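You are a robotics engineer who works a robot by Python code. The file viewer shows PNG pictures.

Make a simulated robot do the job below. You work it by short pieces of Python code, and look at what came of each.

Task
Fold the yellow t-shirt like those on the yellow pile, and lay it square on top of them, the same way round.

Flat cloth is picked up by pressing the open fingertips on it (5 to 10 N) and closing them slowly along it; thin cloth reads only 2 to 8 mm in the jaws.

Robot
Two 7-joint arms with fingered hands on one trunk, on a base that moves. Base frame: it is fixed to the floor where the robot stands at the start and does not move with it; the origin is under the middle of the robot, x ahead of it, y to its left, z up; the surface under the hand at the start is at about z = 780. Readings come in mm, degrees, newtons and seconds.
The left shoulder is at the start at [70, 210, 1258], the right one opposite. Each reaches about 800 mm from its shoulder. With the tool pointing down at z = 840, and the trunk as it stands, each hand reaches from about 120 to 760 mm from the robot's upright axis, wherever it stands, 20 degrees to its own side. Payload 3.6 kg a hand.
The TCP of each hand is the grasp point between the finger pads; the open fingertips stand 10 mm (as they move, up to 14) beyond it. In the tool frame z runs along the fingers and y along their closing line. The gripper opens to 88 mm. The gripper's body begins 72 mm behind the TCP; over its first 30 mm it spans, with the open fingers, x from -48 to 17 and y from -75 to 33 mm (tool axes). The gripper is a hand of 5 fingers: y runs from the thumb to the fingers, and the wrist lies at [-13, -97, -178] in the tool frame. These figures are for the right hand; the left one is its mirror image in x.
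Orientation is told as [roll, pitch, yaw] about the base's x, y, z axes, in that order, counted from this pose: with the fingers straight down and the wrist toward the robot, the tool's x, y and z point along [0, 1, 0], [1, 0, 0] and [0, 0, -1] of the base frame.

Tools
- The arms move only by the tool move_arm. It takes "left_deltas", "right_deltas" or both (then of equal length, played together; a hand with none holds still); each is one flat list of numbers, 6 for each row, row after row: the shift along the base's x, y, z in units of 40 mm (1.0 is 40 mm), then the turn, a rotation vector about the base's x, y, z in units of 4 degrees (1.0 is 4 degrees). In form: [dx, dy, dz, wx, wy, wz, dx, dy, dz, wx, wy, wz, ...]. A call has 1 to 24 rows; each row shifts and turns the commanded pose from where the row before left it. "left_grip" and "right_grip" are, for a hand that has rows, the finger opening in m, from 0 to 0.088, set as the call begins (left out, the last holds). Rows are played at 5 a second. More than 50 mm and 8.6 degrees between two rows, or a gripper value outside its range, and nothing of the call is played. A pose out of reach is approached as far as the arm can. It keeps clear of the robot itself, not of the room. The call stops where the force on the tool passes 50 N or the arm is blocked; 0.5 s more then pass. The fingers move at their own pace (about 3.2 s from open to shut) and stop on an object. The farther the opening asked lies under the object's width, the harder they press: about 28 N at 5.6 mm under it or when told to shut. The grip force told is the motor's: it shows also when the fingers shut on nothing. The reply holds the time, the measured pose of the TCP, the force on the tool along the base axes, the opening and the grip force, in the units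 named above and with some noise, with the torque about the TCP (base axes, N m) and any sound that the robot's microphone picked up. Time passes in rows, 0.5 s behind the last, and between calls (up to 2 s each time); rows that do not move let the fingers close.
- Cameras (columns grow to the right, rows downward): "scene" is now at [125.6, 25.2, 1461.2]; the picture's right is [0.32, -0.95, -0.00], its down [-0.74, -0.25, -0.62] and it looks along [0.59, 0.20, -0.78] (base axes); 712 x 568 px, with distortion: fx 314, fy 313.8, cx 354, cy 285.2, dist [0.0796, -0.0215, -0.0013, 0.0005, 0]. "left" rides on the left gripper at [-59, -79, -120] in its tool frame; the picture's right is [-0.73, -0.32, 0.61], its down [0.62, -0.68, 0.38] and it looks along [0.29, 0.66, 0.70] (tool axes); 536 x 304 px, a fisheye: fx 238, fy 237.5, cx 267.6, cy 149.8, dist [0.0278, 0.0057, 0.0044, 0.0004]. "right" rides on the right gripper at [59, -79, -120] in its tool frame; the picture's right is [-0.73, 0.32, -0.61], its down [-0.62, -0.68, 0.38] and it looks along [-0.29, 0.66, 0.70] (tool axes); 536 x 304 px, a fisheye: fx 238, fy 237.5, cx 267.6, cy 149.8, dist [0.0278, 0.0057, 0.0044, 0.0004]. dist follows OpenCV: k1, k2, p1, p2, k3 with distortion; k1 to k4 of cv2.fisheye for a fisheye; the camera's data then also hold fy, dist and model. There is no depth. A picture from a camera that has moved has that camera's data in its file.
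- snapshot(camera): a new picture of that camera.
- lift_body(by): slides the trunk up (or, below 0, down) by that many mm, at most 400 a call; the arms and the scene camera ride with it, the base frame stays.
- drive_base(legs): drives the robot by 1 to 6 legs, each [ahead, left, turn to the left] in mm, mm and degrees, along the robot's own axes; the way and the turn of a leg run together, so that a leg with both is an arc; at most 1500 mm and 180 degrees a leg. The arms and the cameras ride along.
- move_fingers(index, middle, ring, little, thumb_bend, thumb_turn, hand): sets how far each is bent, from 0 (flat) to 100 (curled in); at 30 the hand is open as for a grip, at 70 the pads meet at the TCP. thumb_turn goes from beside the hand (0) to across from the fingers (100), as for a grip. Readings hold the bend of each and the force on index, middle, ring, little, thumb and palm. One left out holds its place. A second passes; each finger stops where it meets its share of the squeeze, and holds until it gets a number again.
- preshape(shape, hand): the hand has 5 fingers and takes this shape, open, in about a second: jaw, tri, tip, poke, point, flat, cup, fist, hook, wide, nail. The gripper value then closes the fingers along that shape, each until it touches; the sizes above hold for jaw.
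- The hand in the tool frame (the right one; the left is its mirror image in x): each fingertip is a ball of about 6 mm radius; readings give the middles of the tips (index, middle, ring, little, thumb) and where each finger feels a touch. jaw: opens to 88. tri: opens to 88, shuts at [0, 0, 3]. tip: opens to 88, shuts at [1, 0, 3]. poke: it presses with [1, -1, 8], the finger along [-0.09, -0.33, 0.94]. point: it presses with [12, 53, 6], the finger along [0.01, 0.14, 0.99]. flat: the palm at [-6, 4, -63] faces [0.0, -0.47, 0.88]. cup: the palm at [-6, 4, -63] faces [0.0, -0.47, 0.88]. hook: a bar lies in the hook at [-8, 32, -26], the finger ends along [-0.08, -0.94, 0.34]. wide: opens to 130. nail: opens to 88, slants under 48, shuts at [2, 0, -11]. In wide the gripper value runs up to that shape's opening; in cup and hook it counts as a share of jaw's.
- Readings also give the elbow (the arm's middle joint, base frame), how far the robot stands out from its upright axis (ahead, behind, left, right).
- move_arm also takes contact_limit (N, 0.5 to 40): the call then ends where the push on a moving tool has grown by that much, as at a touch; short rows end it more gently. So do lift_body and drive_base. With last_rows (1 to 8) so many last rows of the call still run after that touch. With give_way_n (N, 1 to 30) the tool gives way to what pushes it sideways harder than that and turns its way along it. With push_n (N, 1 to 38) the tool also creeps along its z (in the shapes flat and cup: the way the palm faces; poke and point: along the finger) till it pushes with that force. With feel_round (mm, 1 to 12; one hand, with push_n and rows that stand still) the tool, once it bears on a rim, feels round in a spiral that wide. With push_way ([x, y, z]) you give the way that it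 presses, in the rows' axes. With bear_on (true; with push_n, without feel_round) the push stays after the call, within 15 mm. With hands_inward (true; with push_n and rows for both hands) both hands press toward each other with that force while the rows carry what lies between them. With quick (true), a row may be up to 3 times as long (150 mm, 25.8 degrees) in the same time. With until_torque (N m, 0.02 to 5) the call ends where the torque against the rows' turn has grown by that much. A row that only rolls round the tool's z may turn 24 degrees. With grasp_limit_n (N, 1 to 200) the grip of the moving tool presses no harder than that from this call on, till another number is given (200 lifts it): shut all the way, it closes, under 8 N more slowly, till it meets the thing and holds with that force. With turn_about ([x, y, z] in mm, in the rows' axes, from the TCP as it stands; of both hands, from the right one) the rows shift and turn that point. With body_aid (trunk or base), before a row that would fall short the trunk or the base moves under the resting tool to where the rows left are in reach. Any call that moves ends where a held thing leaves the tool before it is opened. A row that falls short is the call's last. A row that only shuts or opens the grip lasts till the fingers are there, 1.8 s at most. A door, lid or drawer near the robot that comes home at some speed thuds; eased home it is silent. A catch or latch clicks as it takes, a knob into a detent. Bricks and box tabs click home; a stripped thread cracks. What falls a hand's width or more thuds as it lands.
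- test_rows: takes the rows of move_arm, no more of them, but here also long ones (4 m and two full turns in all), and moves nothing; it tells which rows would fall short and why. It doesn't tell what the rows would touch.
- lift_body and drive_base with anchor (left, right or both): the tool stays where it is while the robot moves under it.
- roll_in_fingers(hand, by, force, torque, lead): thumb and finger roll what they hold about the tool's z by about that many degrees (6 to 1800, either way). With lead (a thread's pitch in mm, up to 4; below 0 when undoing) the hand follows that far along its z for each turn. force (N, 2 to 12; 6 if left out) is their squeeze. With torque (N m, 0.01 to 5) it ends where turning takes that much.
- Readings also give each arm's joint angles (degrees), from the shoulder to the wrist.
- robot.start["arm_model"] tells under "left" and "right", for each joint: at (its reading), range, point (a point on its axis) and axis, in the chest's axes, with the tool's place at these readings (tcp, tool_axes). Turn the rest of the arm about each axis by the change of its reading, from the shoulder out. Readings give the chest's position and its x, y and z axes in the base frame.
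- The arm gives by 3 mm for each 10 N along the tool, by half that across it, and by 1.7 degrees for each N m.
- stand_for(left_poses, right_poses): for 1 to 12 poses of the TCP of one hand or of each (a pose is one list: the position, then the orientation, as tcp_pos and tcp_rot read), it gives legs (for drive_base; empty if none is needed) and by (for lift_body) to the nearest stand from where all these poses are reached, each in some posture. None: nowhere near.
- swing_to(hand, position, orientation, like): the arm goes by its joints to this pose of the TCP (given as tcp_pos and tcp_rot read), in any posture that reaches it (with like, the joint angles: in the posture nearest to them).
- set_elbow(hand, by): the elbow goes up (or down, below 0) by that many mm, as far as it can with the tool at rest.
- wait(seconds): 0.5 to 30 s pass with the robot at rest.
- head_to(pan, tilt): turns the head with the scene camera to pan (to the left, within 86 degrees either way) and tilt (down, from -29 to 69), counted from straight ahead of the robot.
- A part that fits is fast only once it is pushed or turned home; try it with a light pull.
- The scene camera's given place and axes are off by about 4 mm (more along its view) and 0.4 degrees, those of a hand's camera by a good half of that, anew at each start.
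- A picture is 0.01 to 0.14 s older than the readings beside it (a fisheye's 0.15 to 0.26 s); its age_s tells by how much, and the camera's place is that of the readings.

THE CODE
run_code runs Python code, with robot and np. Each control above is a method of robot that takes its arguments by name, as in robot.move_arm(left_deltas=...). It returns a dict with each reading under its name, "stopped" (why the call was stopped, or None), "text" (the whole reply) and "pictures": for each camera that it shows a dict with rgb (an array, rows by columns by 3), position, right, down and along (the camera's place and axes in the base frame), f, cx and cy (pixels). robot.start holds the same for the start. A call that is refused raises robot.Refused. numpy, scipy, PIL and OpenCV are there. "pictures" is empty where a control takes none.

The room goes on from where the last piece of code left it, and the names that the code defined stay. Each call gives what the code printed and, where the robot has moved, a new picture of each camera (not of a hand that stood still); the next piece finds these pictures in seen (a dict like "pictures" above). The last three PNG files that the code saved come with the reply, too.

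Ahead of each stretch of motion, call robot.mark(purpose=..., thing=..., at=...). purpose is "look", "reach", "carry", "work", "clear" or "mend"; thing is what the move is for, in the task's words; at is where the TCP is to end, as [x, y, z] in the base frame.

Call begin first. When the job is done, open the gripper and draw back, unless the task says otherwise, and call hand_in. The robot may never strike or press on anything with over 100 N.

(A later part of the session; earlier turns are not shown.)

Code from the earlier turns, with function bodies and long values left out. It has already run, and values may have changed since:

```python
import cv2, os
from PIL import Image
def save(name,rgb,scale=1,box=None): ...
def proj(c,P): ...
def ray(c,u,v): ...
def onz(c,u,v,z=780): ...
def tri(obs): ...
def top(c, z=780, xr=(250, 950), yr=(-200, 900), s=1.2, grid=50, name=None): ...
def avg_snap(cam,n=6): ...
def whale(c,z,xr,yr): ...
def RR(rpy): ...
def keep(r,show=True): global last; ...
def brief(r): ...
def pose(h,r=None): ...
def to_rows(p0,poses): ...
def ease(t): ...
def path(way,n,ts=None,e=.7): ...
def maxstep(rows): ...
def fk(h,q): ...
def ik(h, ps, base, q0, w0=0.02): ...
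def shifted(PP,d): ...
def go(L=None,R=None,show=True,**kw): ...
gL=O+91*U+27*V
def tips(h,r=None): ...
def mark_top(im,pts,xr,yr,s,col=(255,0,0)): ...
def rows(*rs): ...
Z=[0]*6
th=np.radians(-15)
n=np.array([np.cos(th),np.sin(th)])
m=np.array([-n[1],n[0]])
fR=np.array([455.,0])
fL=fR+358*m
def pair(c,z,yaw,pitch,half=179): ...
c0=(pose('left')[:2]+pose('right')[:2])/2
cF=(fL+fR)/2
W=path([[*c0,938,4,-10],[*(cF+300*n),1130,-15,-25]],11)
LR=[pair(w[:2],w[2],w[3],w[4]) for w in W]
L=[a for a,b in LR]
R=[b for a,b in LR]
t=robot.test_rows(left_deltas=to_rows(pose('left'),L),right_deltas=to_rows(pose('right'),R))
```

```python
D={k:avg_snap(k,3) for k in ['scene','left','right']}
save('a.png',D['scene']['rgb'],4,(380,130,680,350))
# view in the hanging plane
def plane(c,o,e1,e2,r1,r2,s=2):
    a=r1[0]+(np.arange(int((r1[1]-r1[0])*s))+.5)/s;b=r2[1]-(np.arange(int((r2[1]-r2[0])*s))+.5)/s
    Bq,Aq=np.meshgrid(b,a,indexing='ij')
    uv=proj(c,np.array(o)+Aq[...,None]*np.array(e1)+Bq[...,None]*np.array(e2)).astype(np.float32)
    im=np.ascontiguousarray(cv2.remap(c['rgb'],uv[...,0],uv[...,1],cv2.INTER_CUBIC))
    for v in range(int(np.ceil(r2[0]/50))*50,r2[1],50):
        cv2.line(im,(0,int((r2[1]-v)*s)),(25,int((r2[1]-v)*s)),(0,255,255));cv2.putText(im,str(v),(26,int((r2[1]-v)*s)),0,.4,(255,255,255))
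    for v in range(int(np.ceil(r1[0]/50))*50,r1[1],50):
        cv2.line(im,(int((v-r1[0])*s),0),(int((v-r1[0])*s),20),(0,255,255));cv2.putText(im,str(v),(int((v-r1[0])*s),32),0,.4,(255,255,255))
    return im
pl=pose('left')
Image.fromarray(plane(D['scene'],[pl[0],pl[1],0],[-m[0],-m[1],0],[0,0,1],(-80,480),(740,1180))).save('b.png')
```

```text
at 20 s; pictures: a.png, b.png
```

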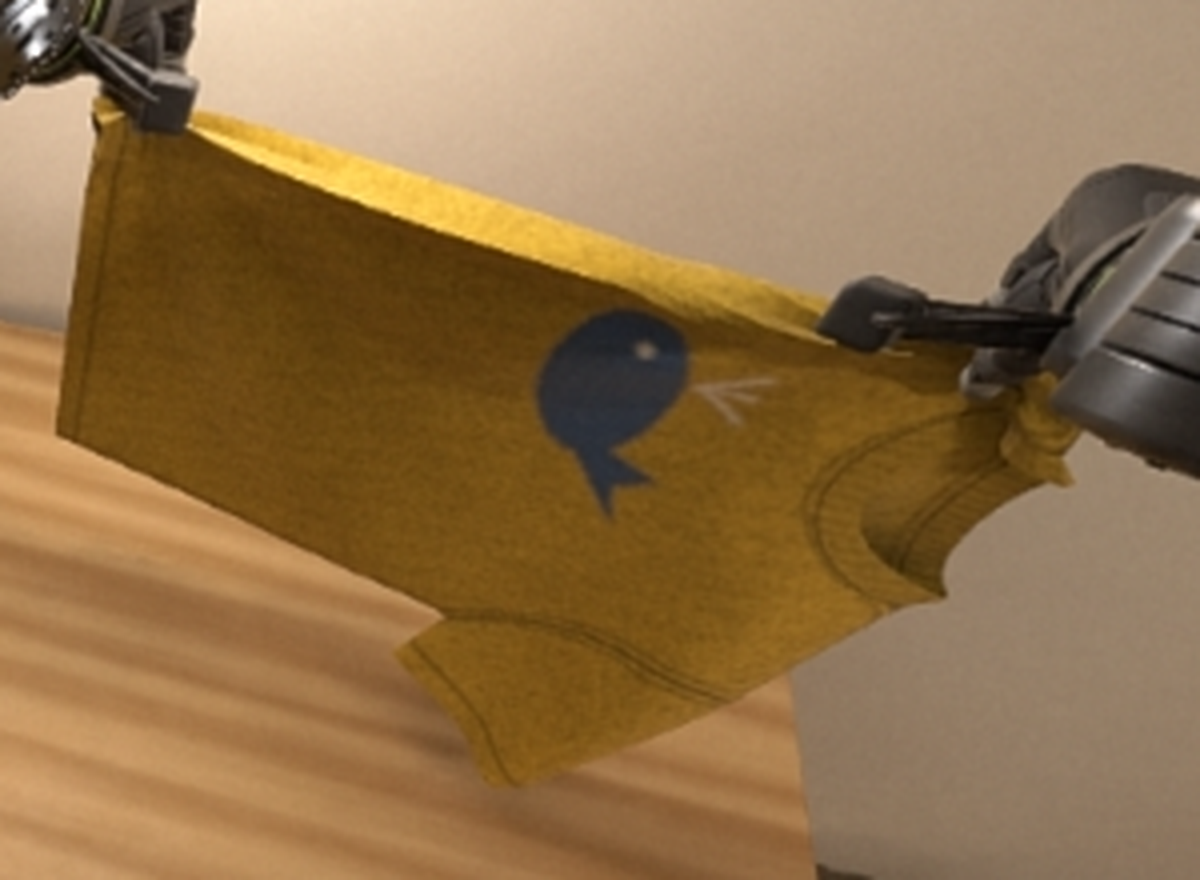

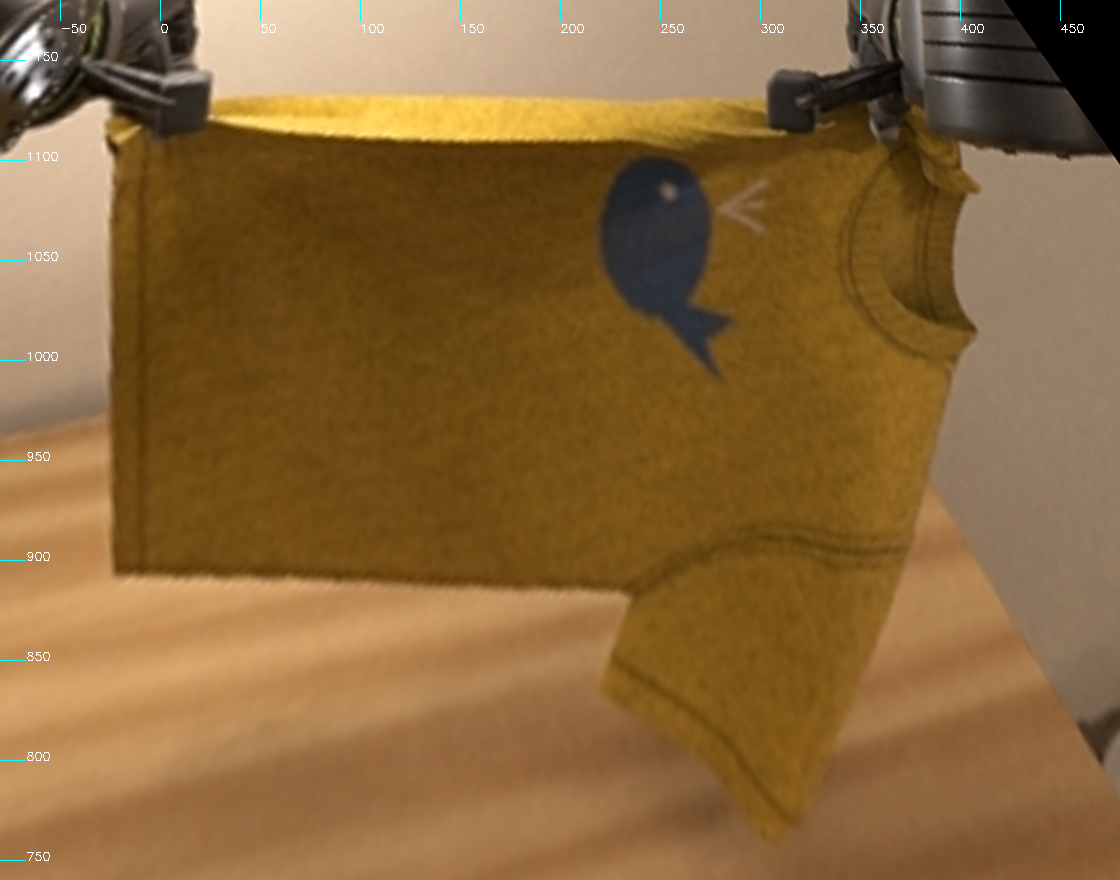

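```python
c0=(pose('left')[:2]+pose('right')[:2])/2
seq=[(14,1134,-14,-26),(42,1141,-11.5,-28),(70,1146,-9,-30),(80,1146,-8,-31),(66,1139,-8,-31),(35,1126,-9,-30),(0,1110,-10.5,-30),(-35,1089,-12,-30),(-68,1061,-13,-30),(-100,1030,-14,-30),(-130,999,-14.6,-30),(-160,967,-15,-30),(-190,935,-15,-30),(-218,905,-15,-30),(-244,877,-15,-30),(-267,852,-15,-30),(-286,832,-15,-30),(-300,817,-15,-30),(-310,807,-15,-30),(-315,803,-15,-30)]
LR=[pair(c0+s*n,z,yw,p) for s,z,yw,p in seq];L=[a for a,b in LR];R=[b for a,b in LR]
print(np.round(L[3]),np.round(R[3]),np.round(L[-1]),np.round(R[-1]),maxstep(to_rows(pose('left'),L)),maxstep(to_rows(pose('right'),R)))
t=robot.test_rows(left_deltas=to_rows(pose('left'),L),right_deltas=to_rows(pose('right'),R));print(t['text'][:300])
if t['text'].startswith('every'):
    robot.mark(purpose='work',thing='yellow t-shirt',at=L[-1][:3])
    r=go(L,R)
```

```text
[ 893.  251. 1146.    0.  -31.   -8.] [ 843. -103. 1146.    0.  -31.   -8.] [533. 349. 803.   0. -30. -15.] [440.   3. 803.   0. -30. -15.] (np.float64(43.9), np.float64(3.2)) (np.float64(46.8), np.float64(3.2))
every row is in reach
left fingertips at the last pose, as now bent (base frame): [[537.0, 343.0, 801.0], [539.0, 358.0, 800.0], [539.0, 372.0, 801.0], [538.0, 385.0, 812.0], [527.0, 350.0, 796.0]]
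right fingertips at the last pose, as now bent (base frame): [[448.0, 8.0, 802.0], [443.0, -7.0, 802.0
t 26.1 stopped: None base [109.0, 168.5, 0.2] chest [109.6, 168.4, 1258.1]
  left [532.9, 349.5, 802.9] [0.2, -29.8, -15.2] F [1.8, -0.1, -0.3] open 0.0 gf 27.6 ff [0.0, 0.0, 0.0, 0.0, 0.0, 0.0] elb [133.0, 549.0, 1006.0] q [-15.9, 36.3, -27.6, 108.0, -36.8, -19.8, 65.5]
  right [440.4, 3.7, 803.4] [0.4, -29.9, -15.3] F [1.4, 0.5, -0.6] open 0.0 gf 28.4 ff [0.0, 0.0, 0.0, 0.0, 0.0, 0.0] elb [82.0, -171.0, 996.0] q [-25.0, 28.4, -41.2, 115.5, -67.1, -60.9, 91.1]
at 26 s; pictures: scene, right, left
```

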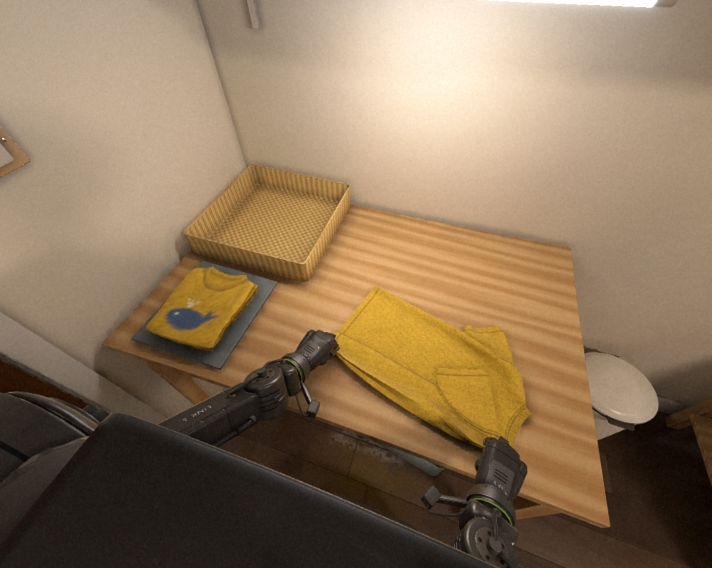

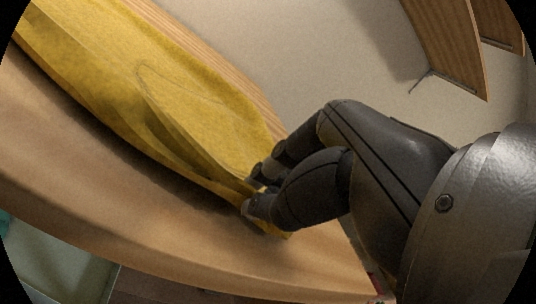

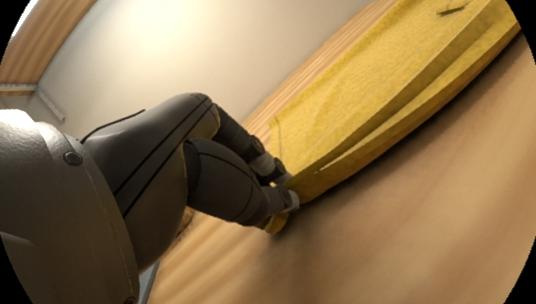

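```python
E={k:avg_snap(k,8) for k in ['scene','left','right']}
top(E['scene'],786,(380,880),(-110,450),2.2,name='a.png')
save('b.png',E['scene']['rgb'],6,(325,275,545,460))
top(E['scene'],820,(380,720),(520,880),2.5,name='c.png');
```

```text
at 28 s; pictures: a.png, b.png, c.png
```

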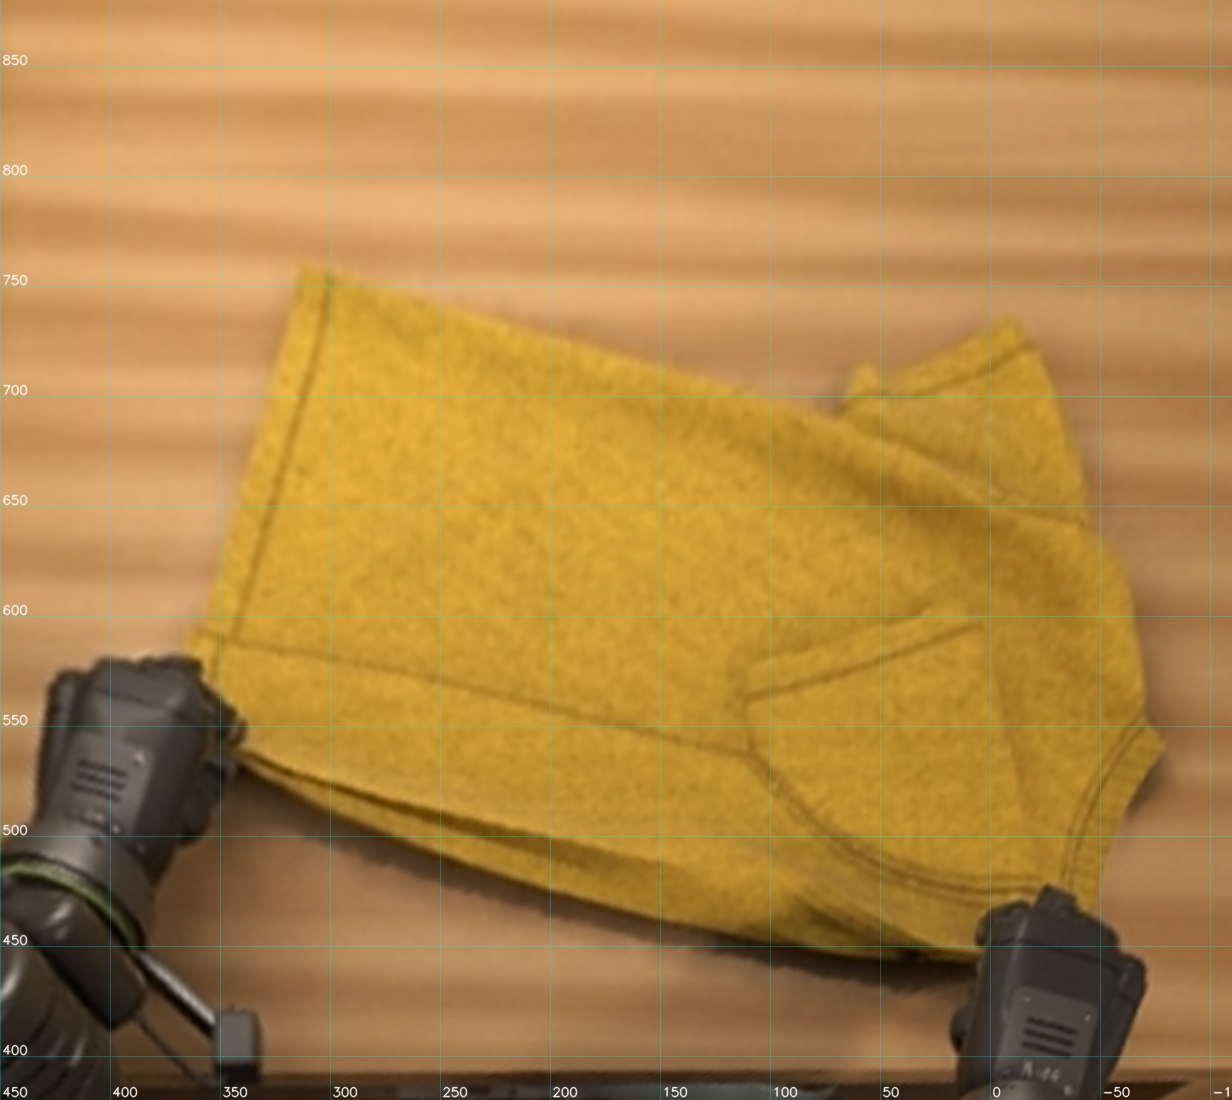

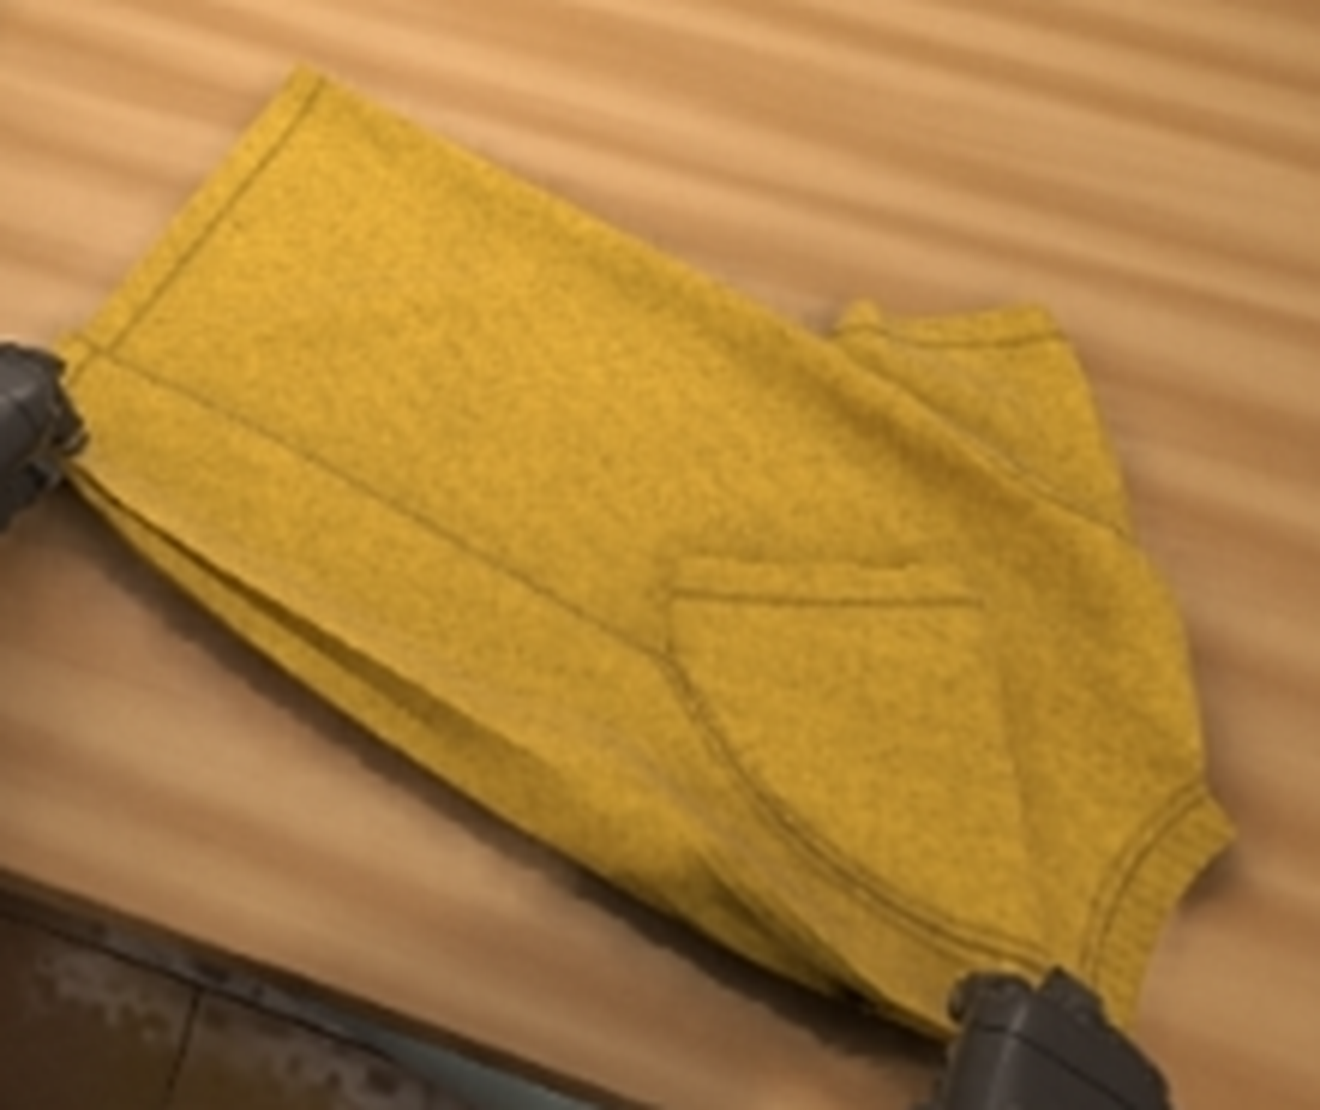

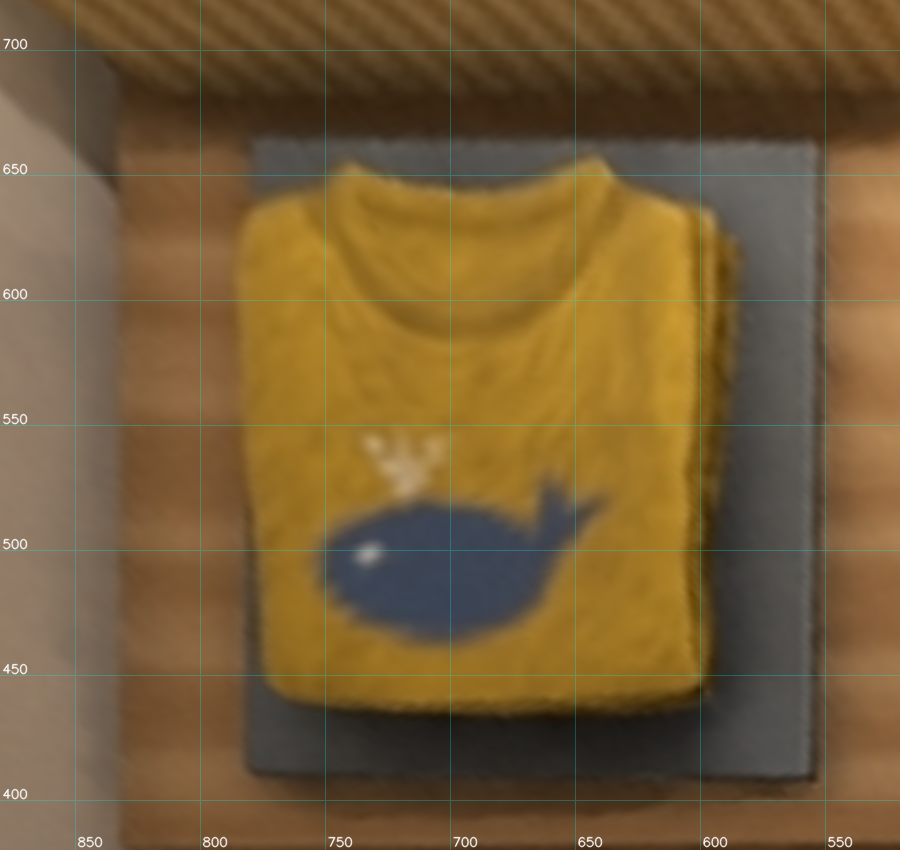

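```python
def rel(p0,steps):
    return [list(np.array(p0)+np.array(s,float)) for s in steps]
st=[[0,0,-2,0,0,0],[0,0,-3,0,0,0],[0,0,-2,0,0,0],[-1,0,0,0,0,0],[-3,1,5,0,0,0],[-7,2,17,0,0,0],[-9,2,36,0,1,0],[-6,2,56,0,3,0],[0,0,70,0,5,0]]
L=rel(pose('left'),st);R=rel(pose('right'),st)
robot.mark(purpose='clear',thing='yellow t-shirt',at=L[-1][:3])
r=go(L,R,left_grip=.036,right_grip=.036)
F={k:avg_snap(k,6) for k in ['scene','left','right']}
top(F['scene'],786,(380,880),(-110,450),2.2,name='a.png');
```

```text
t 30.8 stopped: None base [109.0, 168.5, 0.2] chest [109.5, 168.6, 1258.0]
  left [533.2, 349.2, 872.9] [0.0, -25.0, -15.0] F [0.2, -0.2, -0.9] open 36.3 gf 0.0 ff [0.0, 0.1, 0.1, 0.0, 0.1, 0.1] elb [169.0, 601.0, 1045.0] q [-8.8, 49.4, -33.8, 123.9, -16.6, -37.5, 58.7]
  right [440.3, 4.4, 873.3] [0.3, -24.9, -15.3] F [0.8, 0.0, -0.4] open 37.0 gf 0.1 ff [0.0, 0.0, 0.0, 0.1, 0.1, 0.0] elb [78.0, -178.0, 1001.0] q [-26.5, 29.5, -37.8, 132.9, -52.9, -67.8, 72.3]
at 31 s; pictures: scene, right, left, a.png
```

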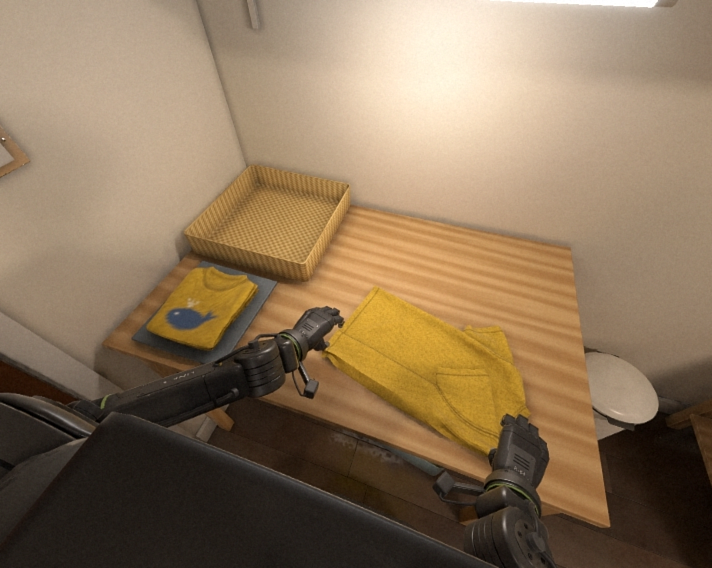

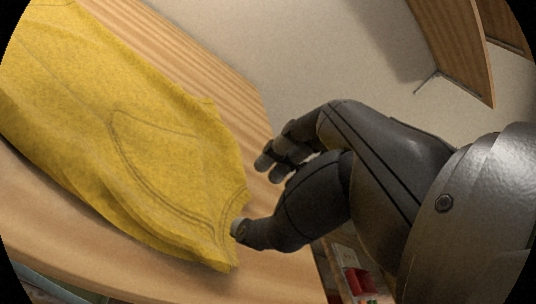

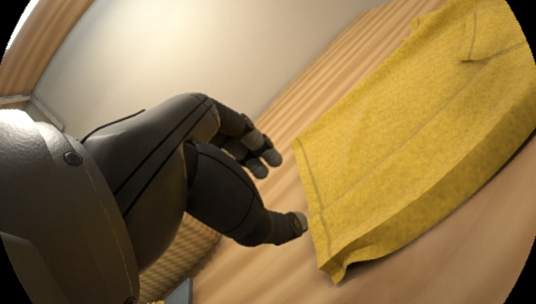

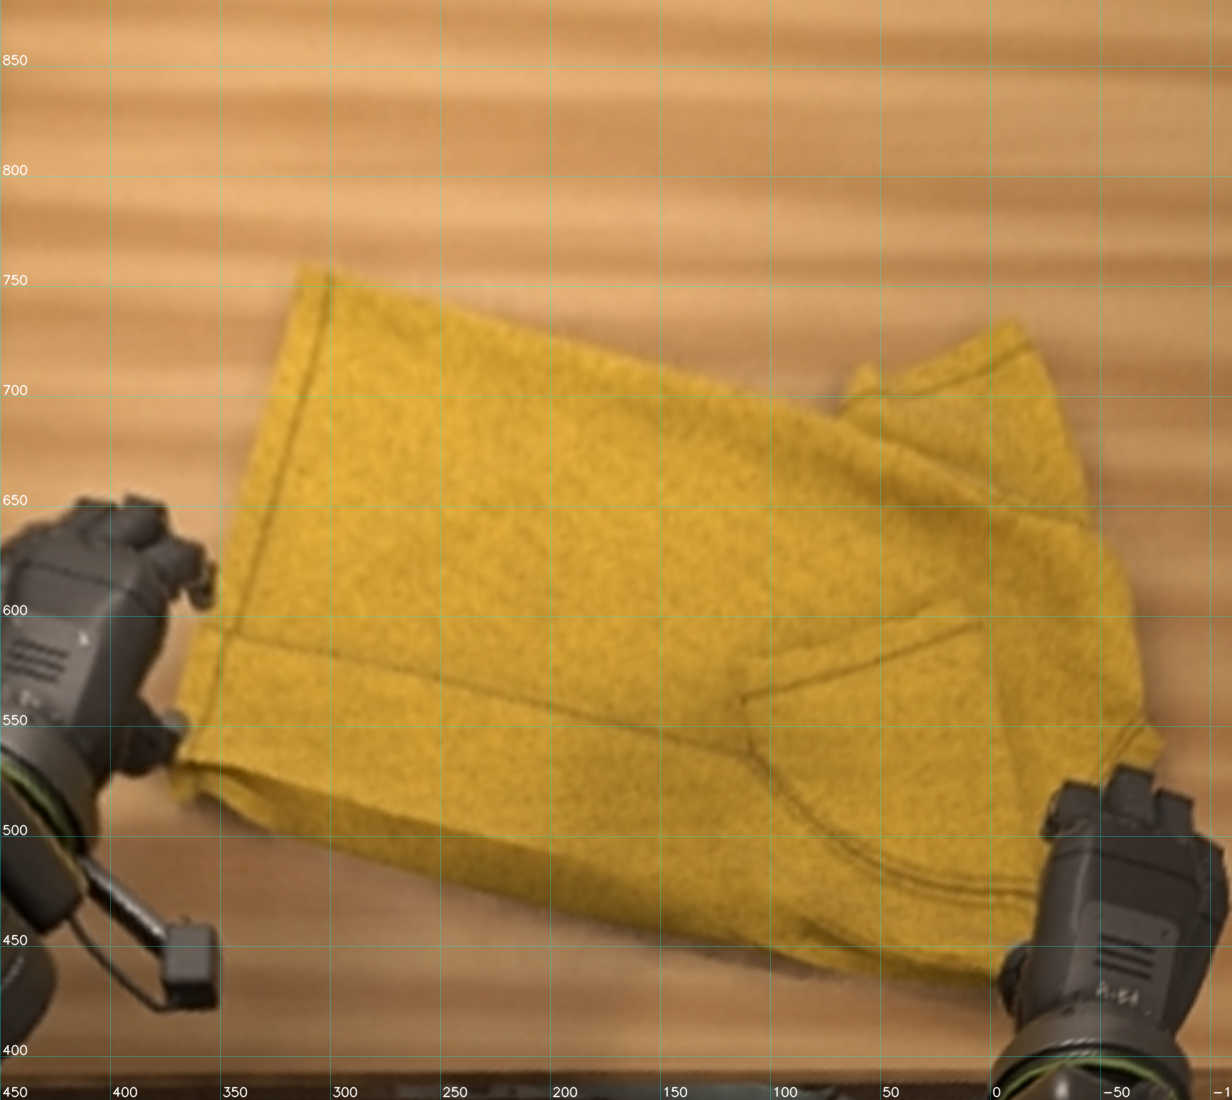

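```python
O2=np.array([440,3.7])
def ab(a,b): return O2+a*n+b*m
def toab(p): d=np.array(p[:2])-O2;return np.round([d@n,d@m],1)
L=path([pose('left'),[*ab(110,358),872,0,-10,-15],[*ab(205,358),815,0,0,-15]],8,ts=[0,.5,1])
R=path([pose('right'),[*ab(135,40),880,0,-10,-15],[*ab(249,72),820,0,0,-15]],8,ts=[0,.5,1])
print(maxstep(to_rows(pose('left'),L)),maxstep(to_rows(pose('right'),R)))
if maxstep(to_rows(pose('right'),R))[0]>49:
    L=path([pose('left'),[*ab(110,358),872,0,-10,-15],[*ab(205,358),815,0,0,-15]],9,ts=[0,.5,1])
    R=path([pose('right'),[*ab(135,40),880,0,-10,-15],[*ab(249,72),820,0,0,-15]],9,ts=[0,.5,1])
robot.mark(purpose='reach',thing='yellow t-shirt',at=[*ab(205,358),791])
r=go(L,R,left_grip=.026,right_grip=.028)
G={k:avg_snap(k,5) for k in ['scene','left','right']}
ims=[]
for h,xr,yr in [('left',(640,820),(210,390)),('right',(610,790),(-80,100))]:
    ims.append(mark_top(top(G[h],785,xr,yr,4),tips(h),xr,yr,4))
Image.fromarray(np.hstack(ims)).save('a.png')
top(G['scene'],786,(380,880),(-110,450),2.2,name='b.png');
```

```text
(np.float64(35.8), np.float64(4.6)) (np.float64(45.5), np.float64(4.5))
t 33.0 stopped: None base [109.0, 168.5, 0.2] chest [112.4, 168.5, 1258.1]
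  left [731.2, 296.5, 815.7] [0.1, 0.0, -15.3] F [-0.2, -0.9, 0.2] open 23.7 gf 0.0 ff [0.0, 0.1, 0.0, 0.0, 0.1, 0.1] elb [386.0, 471.0, 1050.0] q [41.6, 21.8, -53.5, 66.6, 30.6, -48.2, 23.4]
  right [699.5, 8.7, 820.1] [-0.1, -0.1, -15.1] F [0.1, 0.4, 0.5] open 28.9 gf 0.0 ff [0.0, 0.0, 0.0, 0.0, 0.0, 0.0] elb [331.0, -94.0, 995.0] q [25.1, 12.5, -29.0, 79.3, -2.8, -68.2, 44.2]
at 33 s; pictures: scene, right, left, a.png, b.png
```

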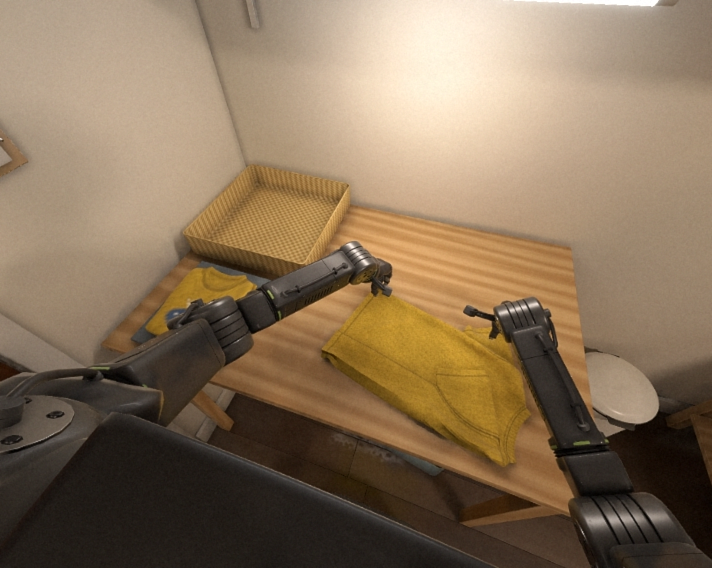

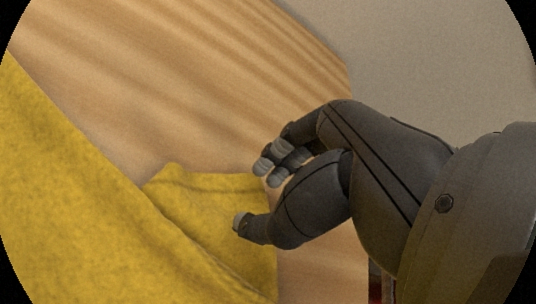

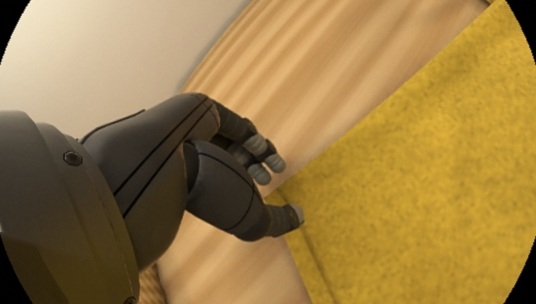

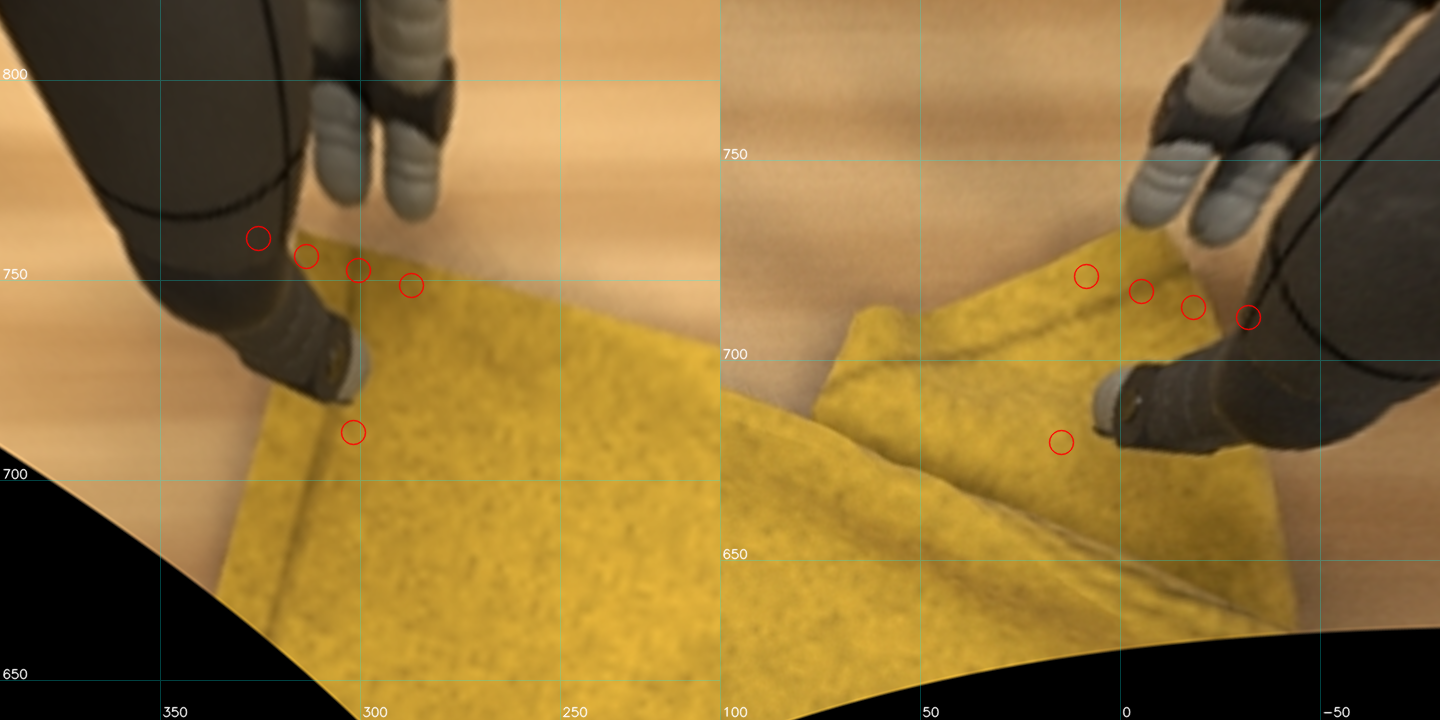

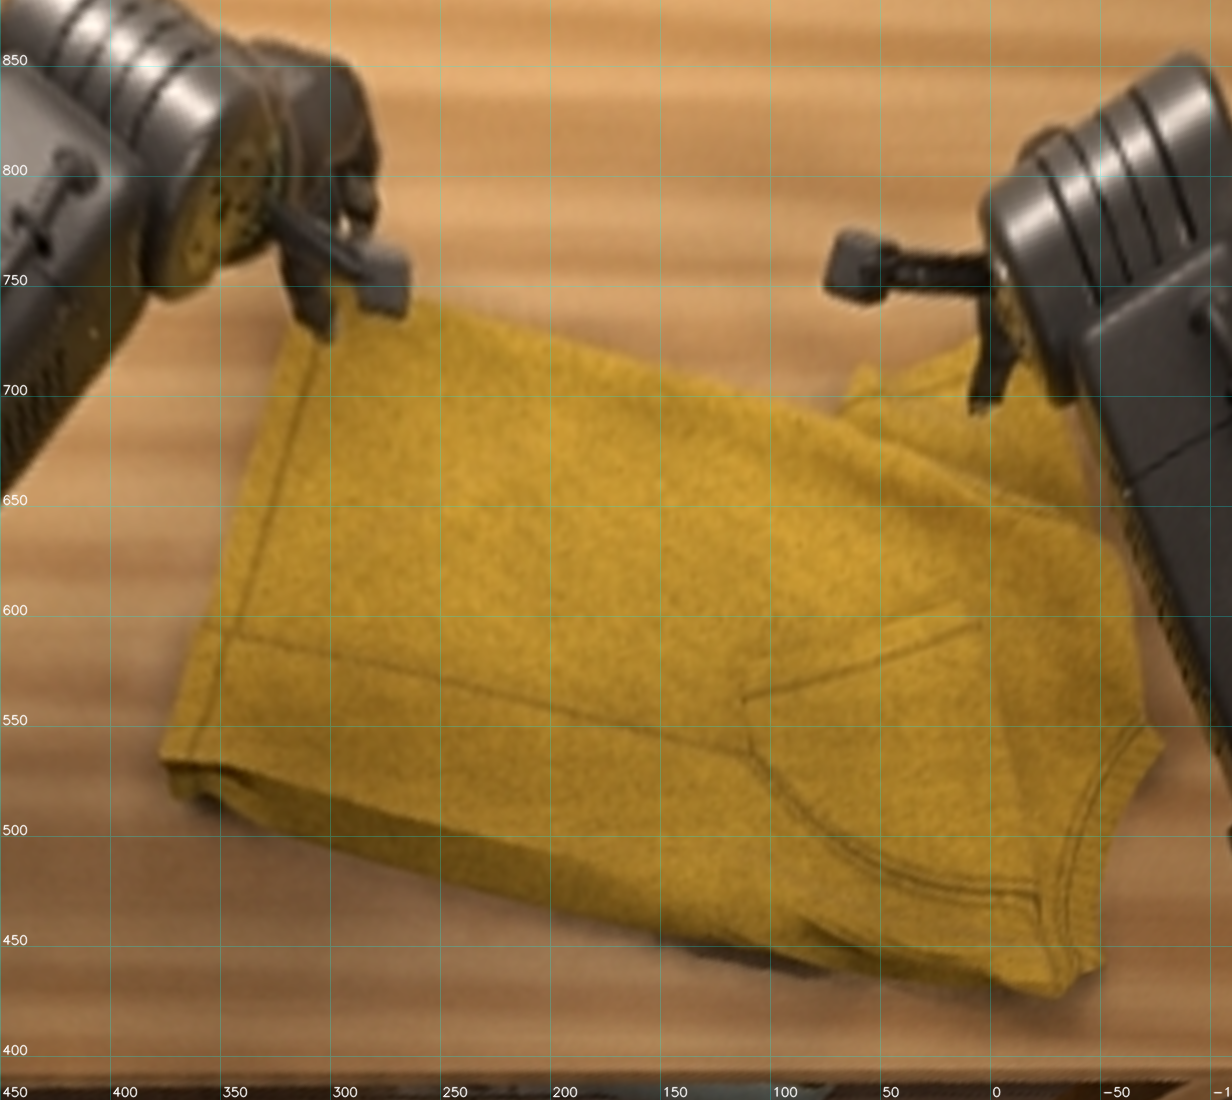

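```python
robot.mark(purpose='reach',thing='yellow t-shirt',at=[*ab(201,358),791])
dl=-4*n/40
r=keep(robot.move_arm(left_deltas=rows([dl[0]/2,dl[1]/2,-.2,0,0,0],[dl[0]/2,dl[1]/2,-.15,0,0,0],*[Z]*6),right_deltas=rows([0,0,-.26,0,0,0],[0,0,-.2,0,0,0],*[Z]*6),push_n=7))
if min(r['left_force'][2],r['right_force'][2])>4.5:
    robot.mark(purpose='work',thing='yellow t-shirt',at=[*ab(201,358),791])
    r=keep(robot.move_arm(left_deltas=rows(*[Z]*6),right_deltas=rows(*[Z]*6),push_n=7,left_grip=0,right_grip=0))
H={k:avg_snap(k,4) for k in ['scene','left','right']}
top(H['scene'],786,(380,880),(-110,450),2.2,name='a.png')
Image.fromarray(np.hstack([cv2.resize(H['left']['rgb'][100:300,180:420],None,fx=3,fy=3,interpolation=cv2.INTER_CUBIC),cv2.resize(H['right']['rgb'][100:300,110:350],None,fx=3,fy=3,interpolation=cv2.INTER_CUBIC)])).save('b.png')
print(toab(pose('left')),toab(pose('right')))
```

```text
t 35.3 stopped: None base [109.0, 168.5, 0.2] chest [110.3, 168.3, 1258.1]
  left [727.3, 297.4, 790.9] [0.0, -0.2, -15.2] F [0.4, -0.9, 6.1] open 27.8 gf 0.1 ff [0.0, 0.0, 0.0, 0.1, 0.0, 0.0] elb [383.0, 462.0, 1044.0] q [40.4, 20.1, -53.7, 61.9, 29.9, -44.0, 22.5]
  right [700.1, 8.4, 792.0] [0.0, -0.3, -15.2] F [-0.3, 0.7, 8.5] open 24.4 gf 0.0 ff [0.1, 0.0, 0.0, 0.0, 0.0, 0.0] elb [331.0, -88.0, 994.0] q [25.0, 11.3, -29.4, 73.2, -4.4, -62.5, 45.5]
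t 38.3 stopped: None base [109.0, 168.6, 0.2] chest [110.1, 168.5, 1258.1]
  left [727.1, 297.2, 791.6] [0.0, -0.3, -15.3] F [-0.1, -0.9, 6.0] open 0.0 gf 28.4 ff [0.0, 0.0, 0.0, 0.0, 0.0, 0.0] elb [383.0, 463.0, 1044.0] q [40.3, 20.1, -53.7, 62.2, 29.8, -44.1, 22.5]
  right [700.4, 8.7, 791.7] [0.0, -0.3, -15.1] F [-1.4, 1.3, 7.3] open 0.0 gf 28.4 ff [0.1, 0.0, 0.1, 0.0, 0.0, 0.0] elb [331.0, -87.0, 994.0] q [25.0, 11.2, -29.4, 73.0, -4.3, -62.4, 45.4]
[201.4 357.8] [250.2  72.2]
at 38 s; pictures: scene, right, left, a.png, b.png
```

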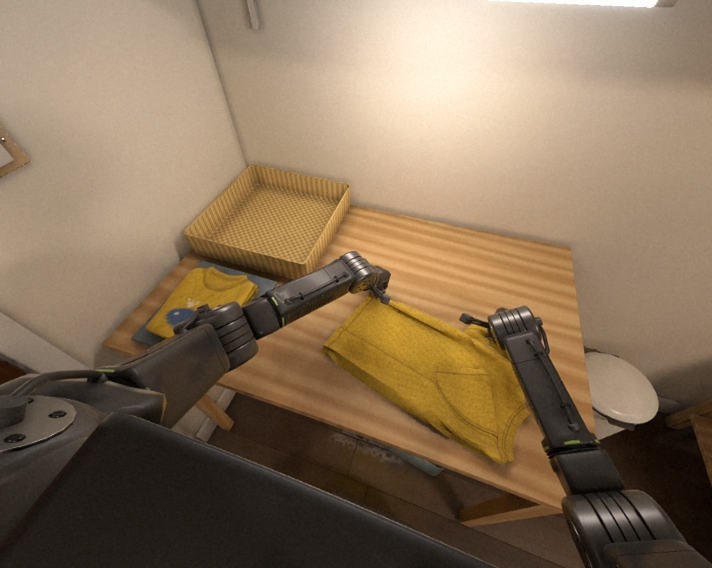

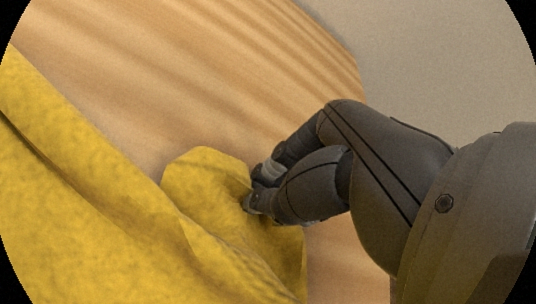

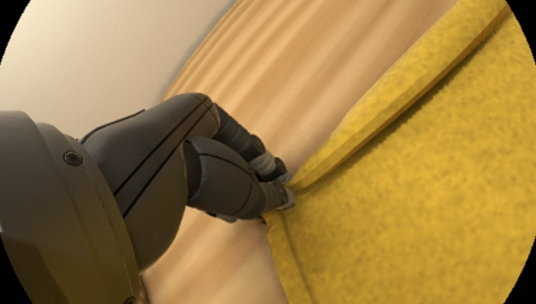

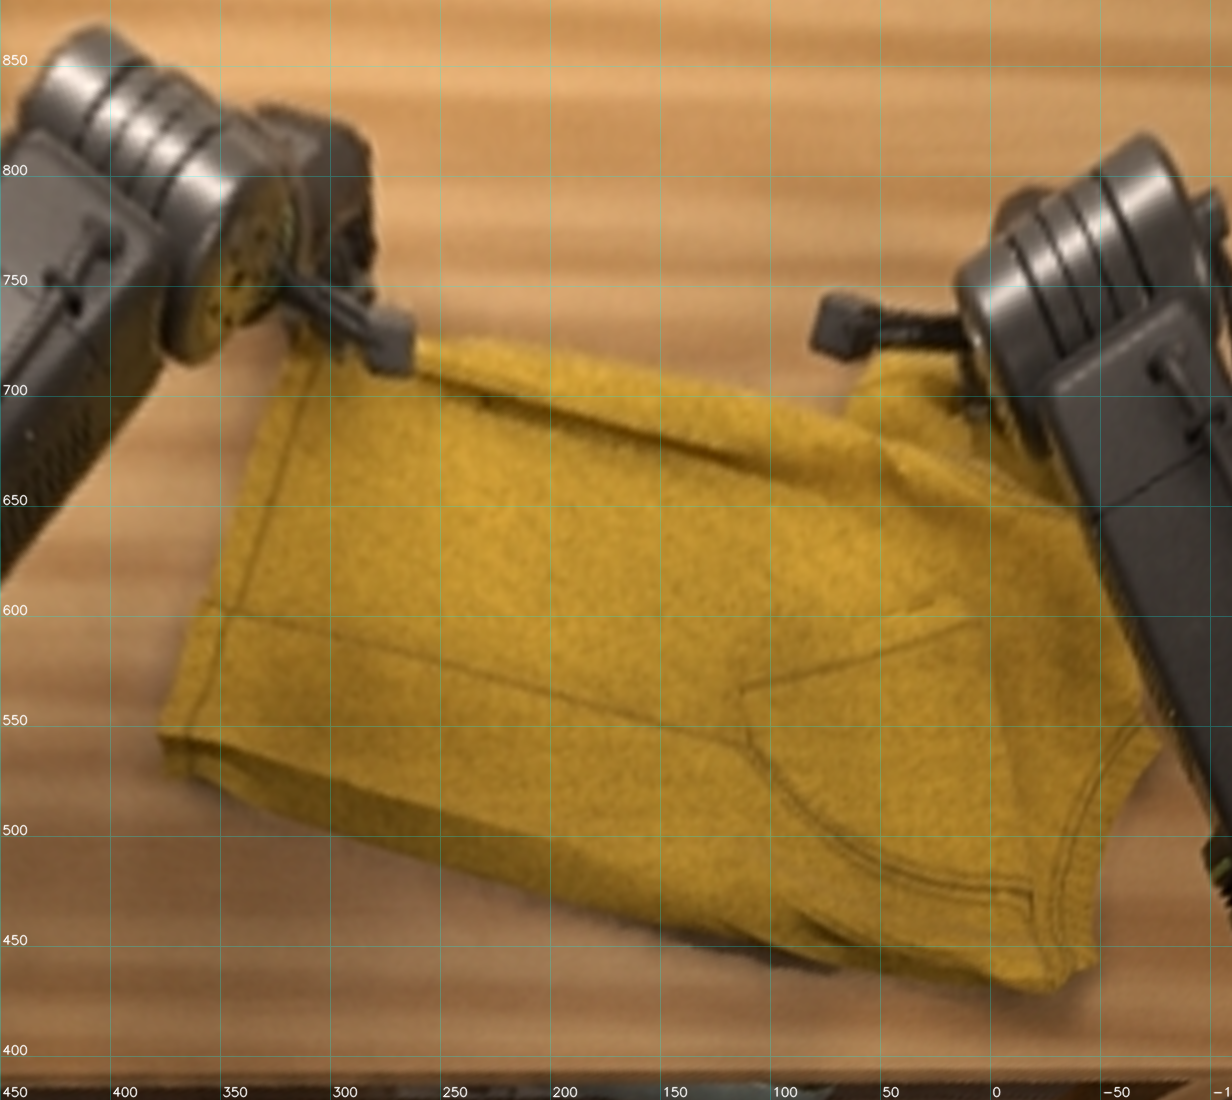

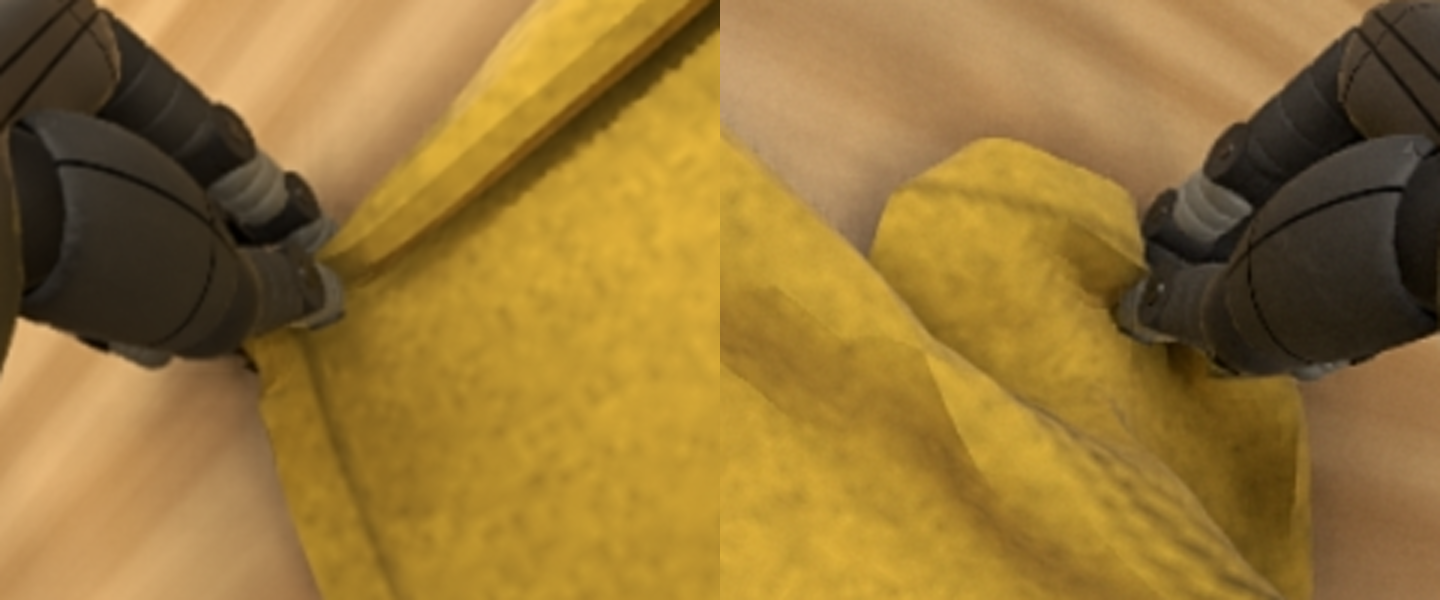

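```python
def P(a,b,z,pitch,yaw=-15,roll=0): return [*ab(a,b),z,roll,pitch,yaw]
L=path([pose('left'),P(200,358,804,-3),P(192,357,822,-8),P(178,357,836,-14),P(163,357,843,-20)],9)
R=path([pose('right'),P(252,72,817,-3),P(238,73,858,-8),P(203,73,888,-14),P(160,73,902,-20)],9)
robot.mark(purpose='work',thing='yellow t-shirt',at=R[-1][:3])
r=go(L,R)
H={k:avg_snap(k,4) for k in ['scene','left','right']}
save('a.png',H['scene']['rgb'],5,(305,255,565,475))
```

```text
t 40.9 stopped: None base [109.0, 168.5, 0.2] chest [111.7, 168.5, 1257.3]
  left [690.1, 306.8, 839.9] [0.0, -19.6, -14.7] F [0.5, -0.2, -0.2] open 0.0 gf 27.4 ff [0.0, 0.0, 0.0, 0.0, 0.0, 0.1] elb [303.0, 518.0, 1013.0] q [22.8, 30.7, -44.4, 90.4, 5.6, -37.1, 39.0]
  right [612.8, 32.3, 898.1] [0.0, -19.6, -15.0] F [1.2, 0.4, 0.4] open 0.0 gf 28.3 ff [0.0, 0.1, 0.0, 0.1, 0.0, 0.1] elb [231.0, -106.0, 960.0] q [5.1, 14.9, -31.5, 114.3, -27.4, -73.0, 51.1]
at 41 s; pictures: scene, right, left, a.png
```

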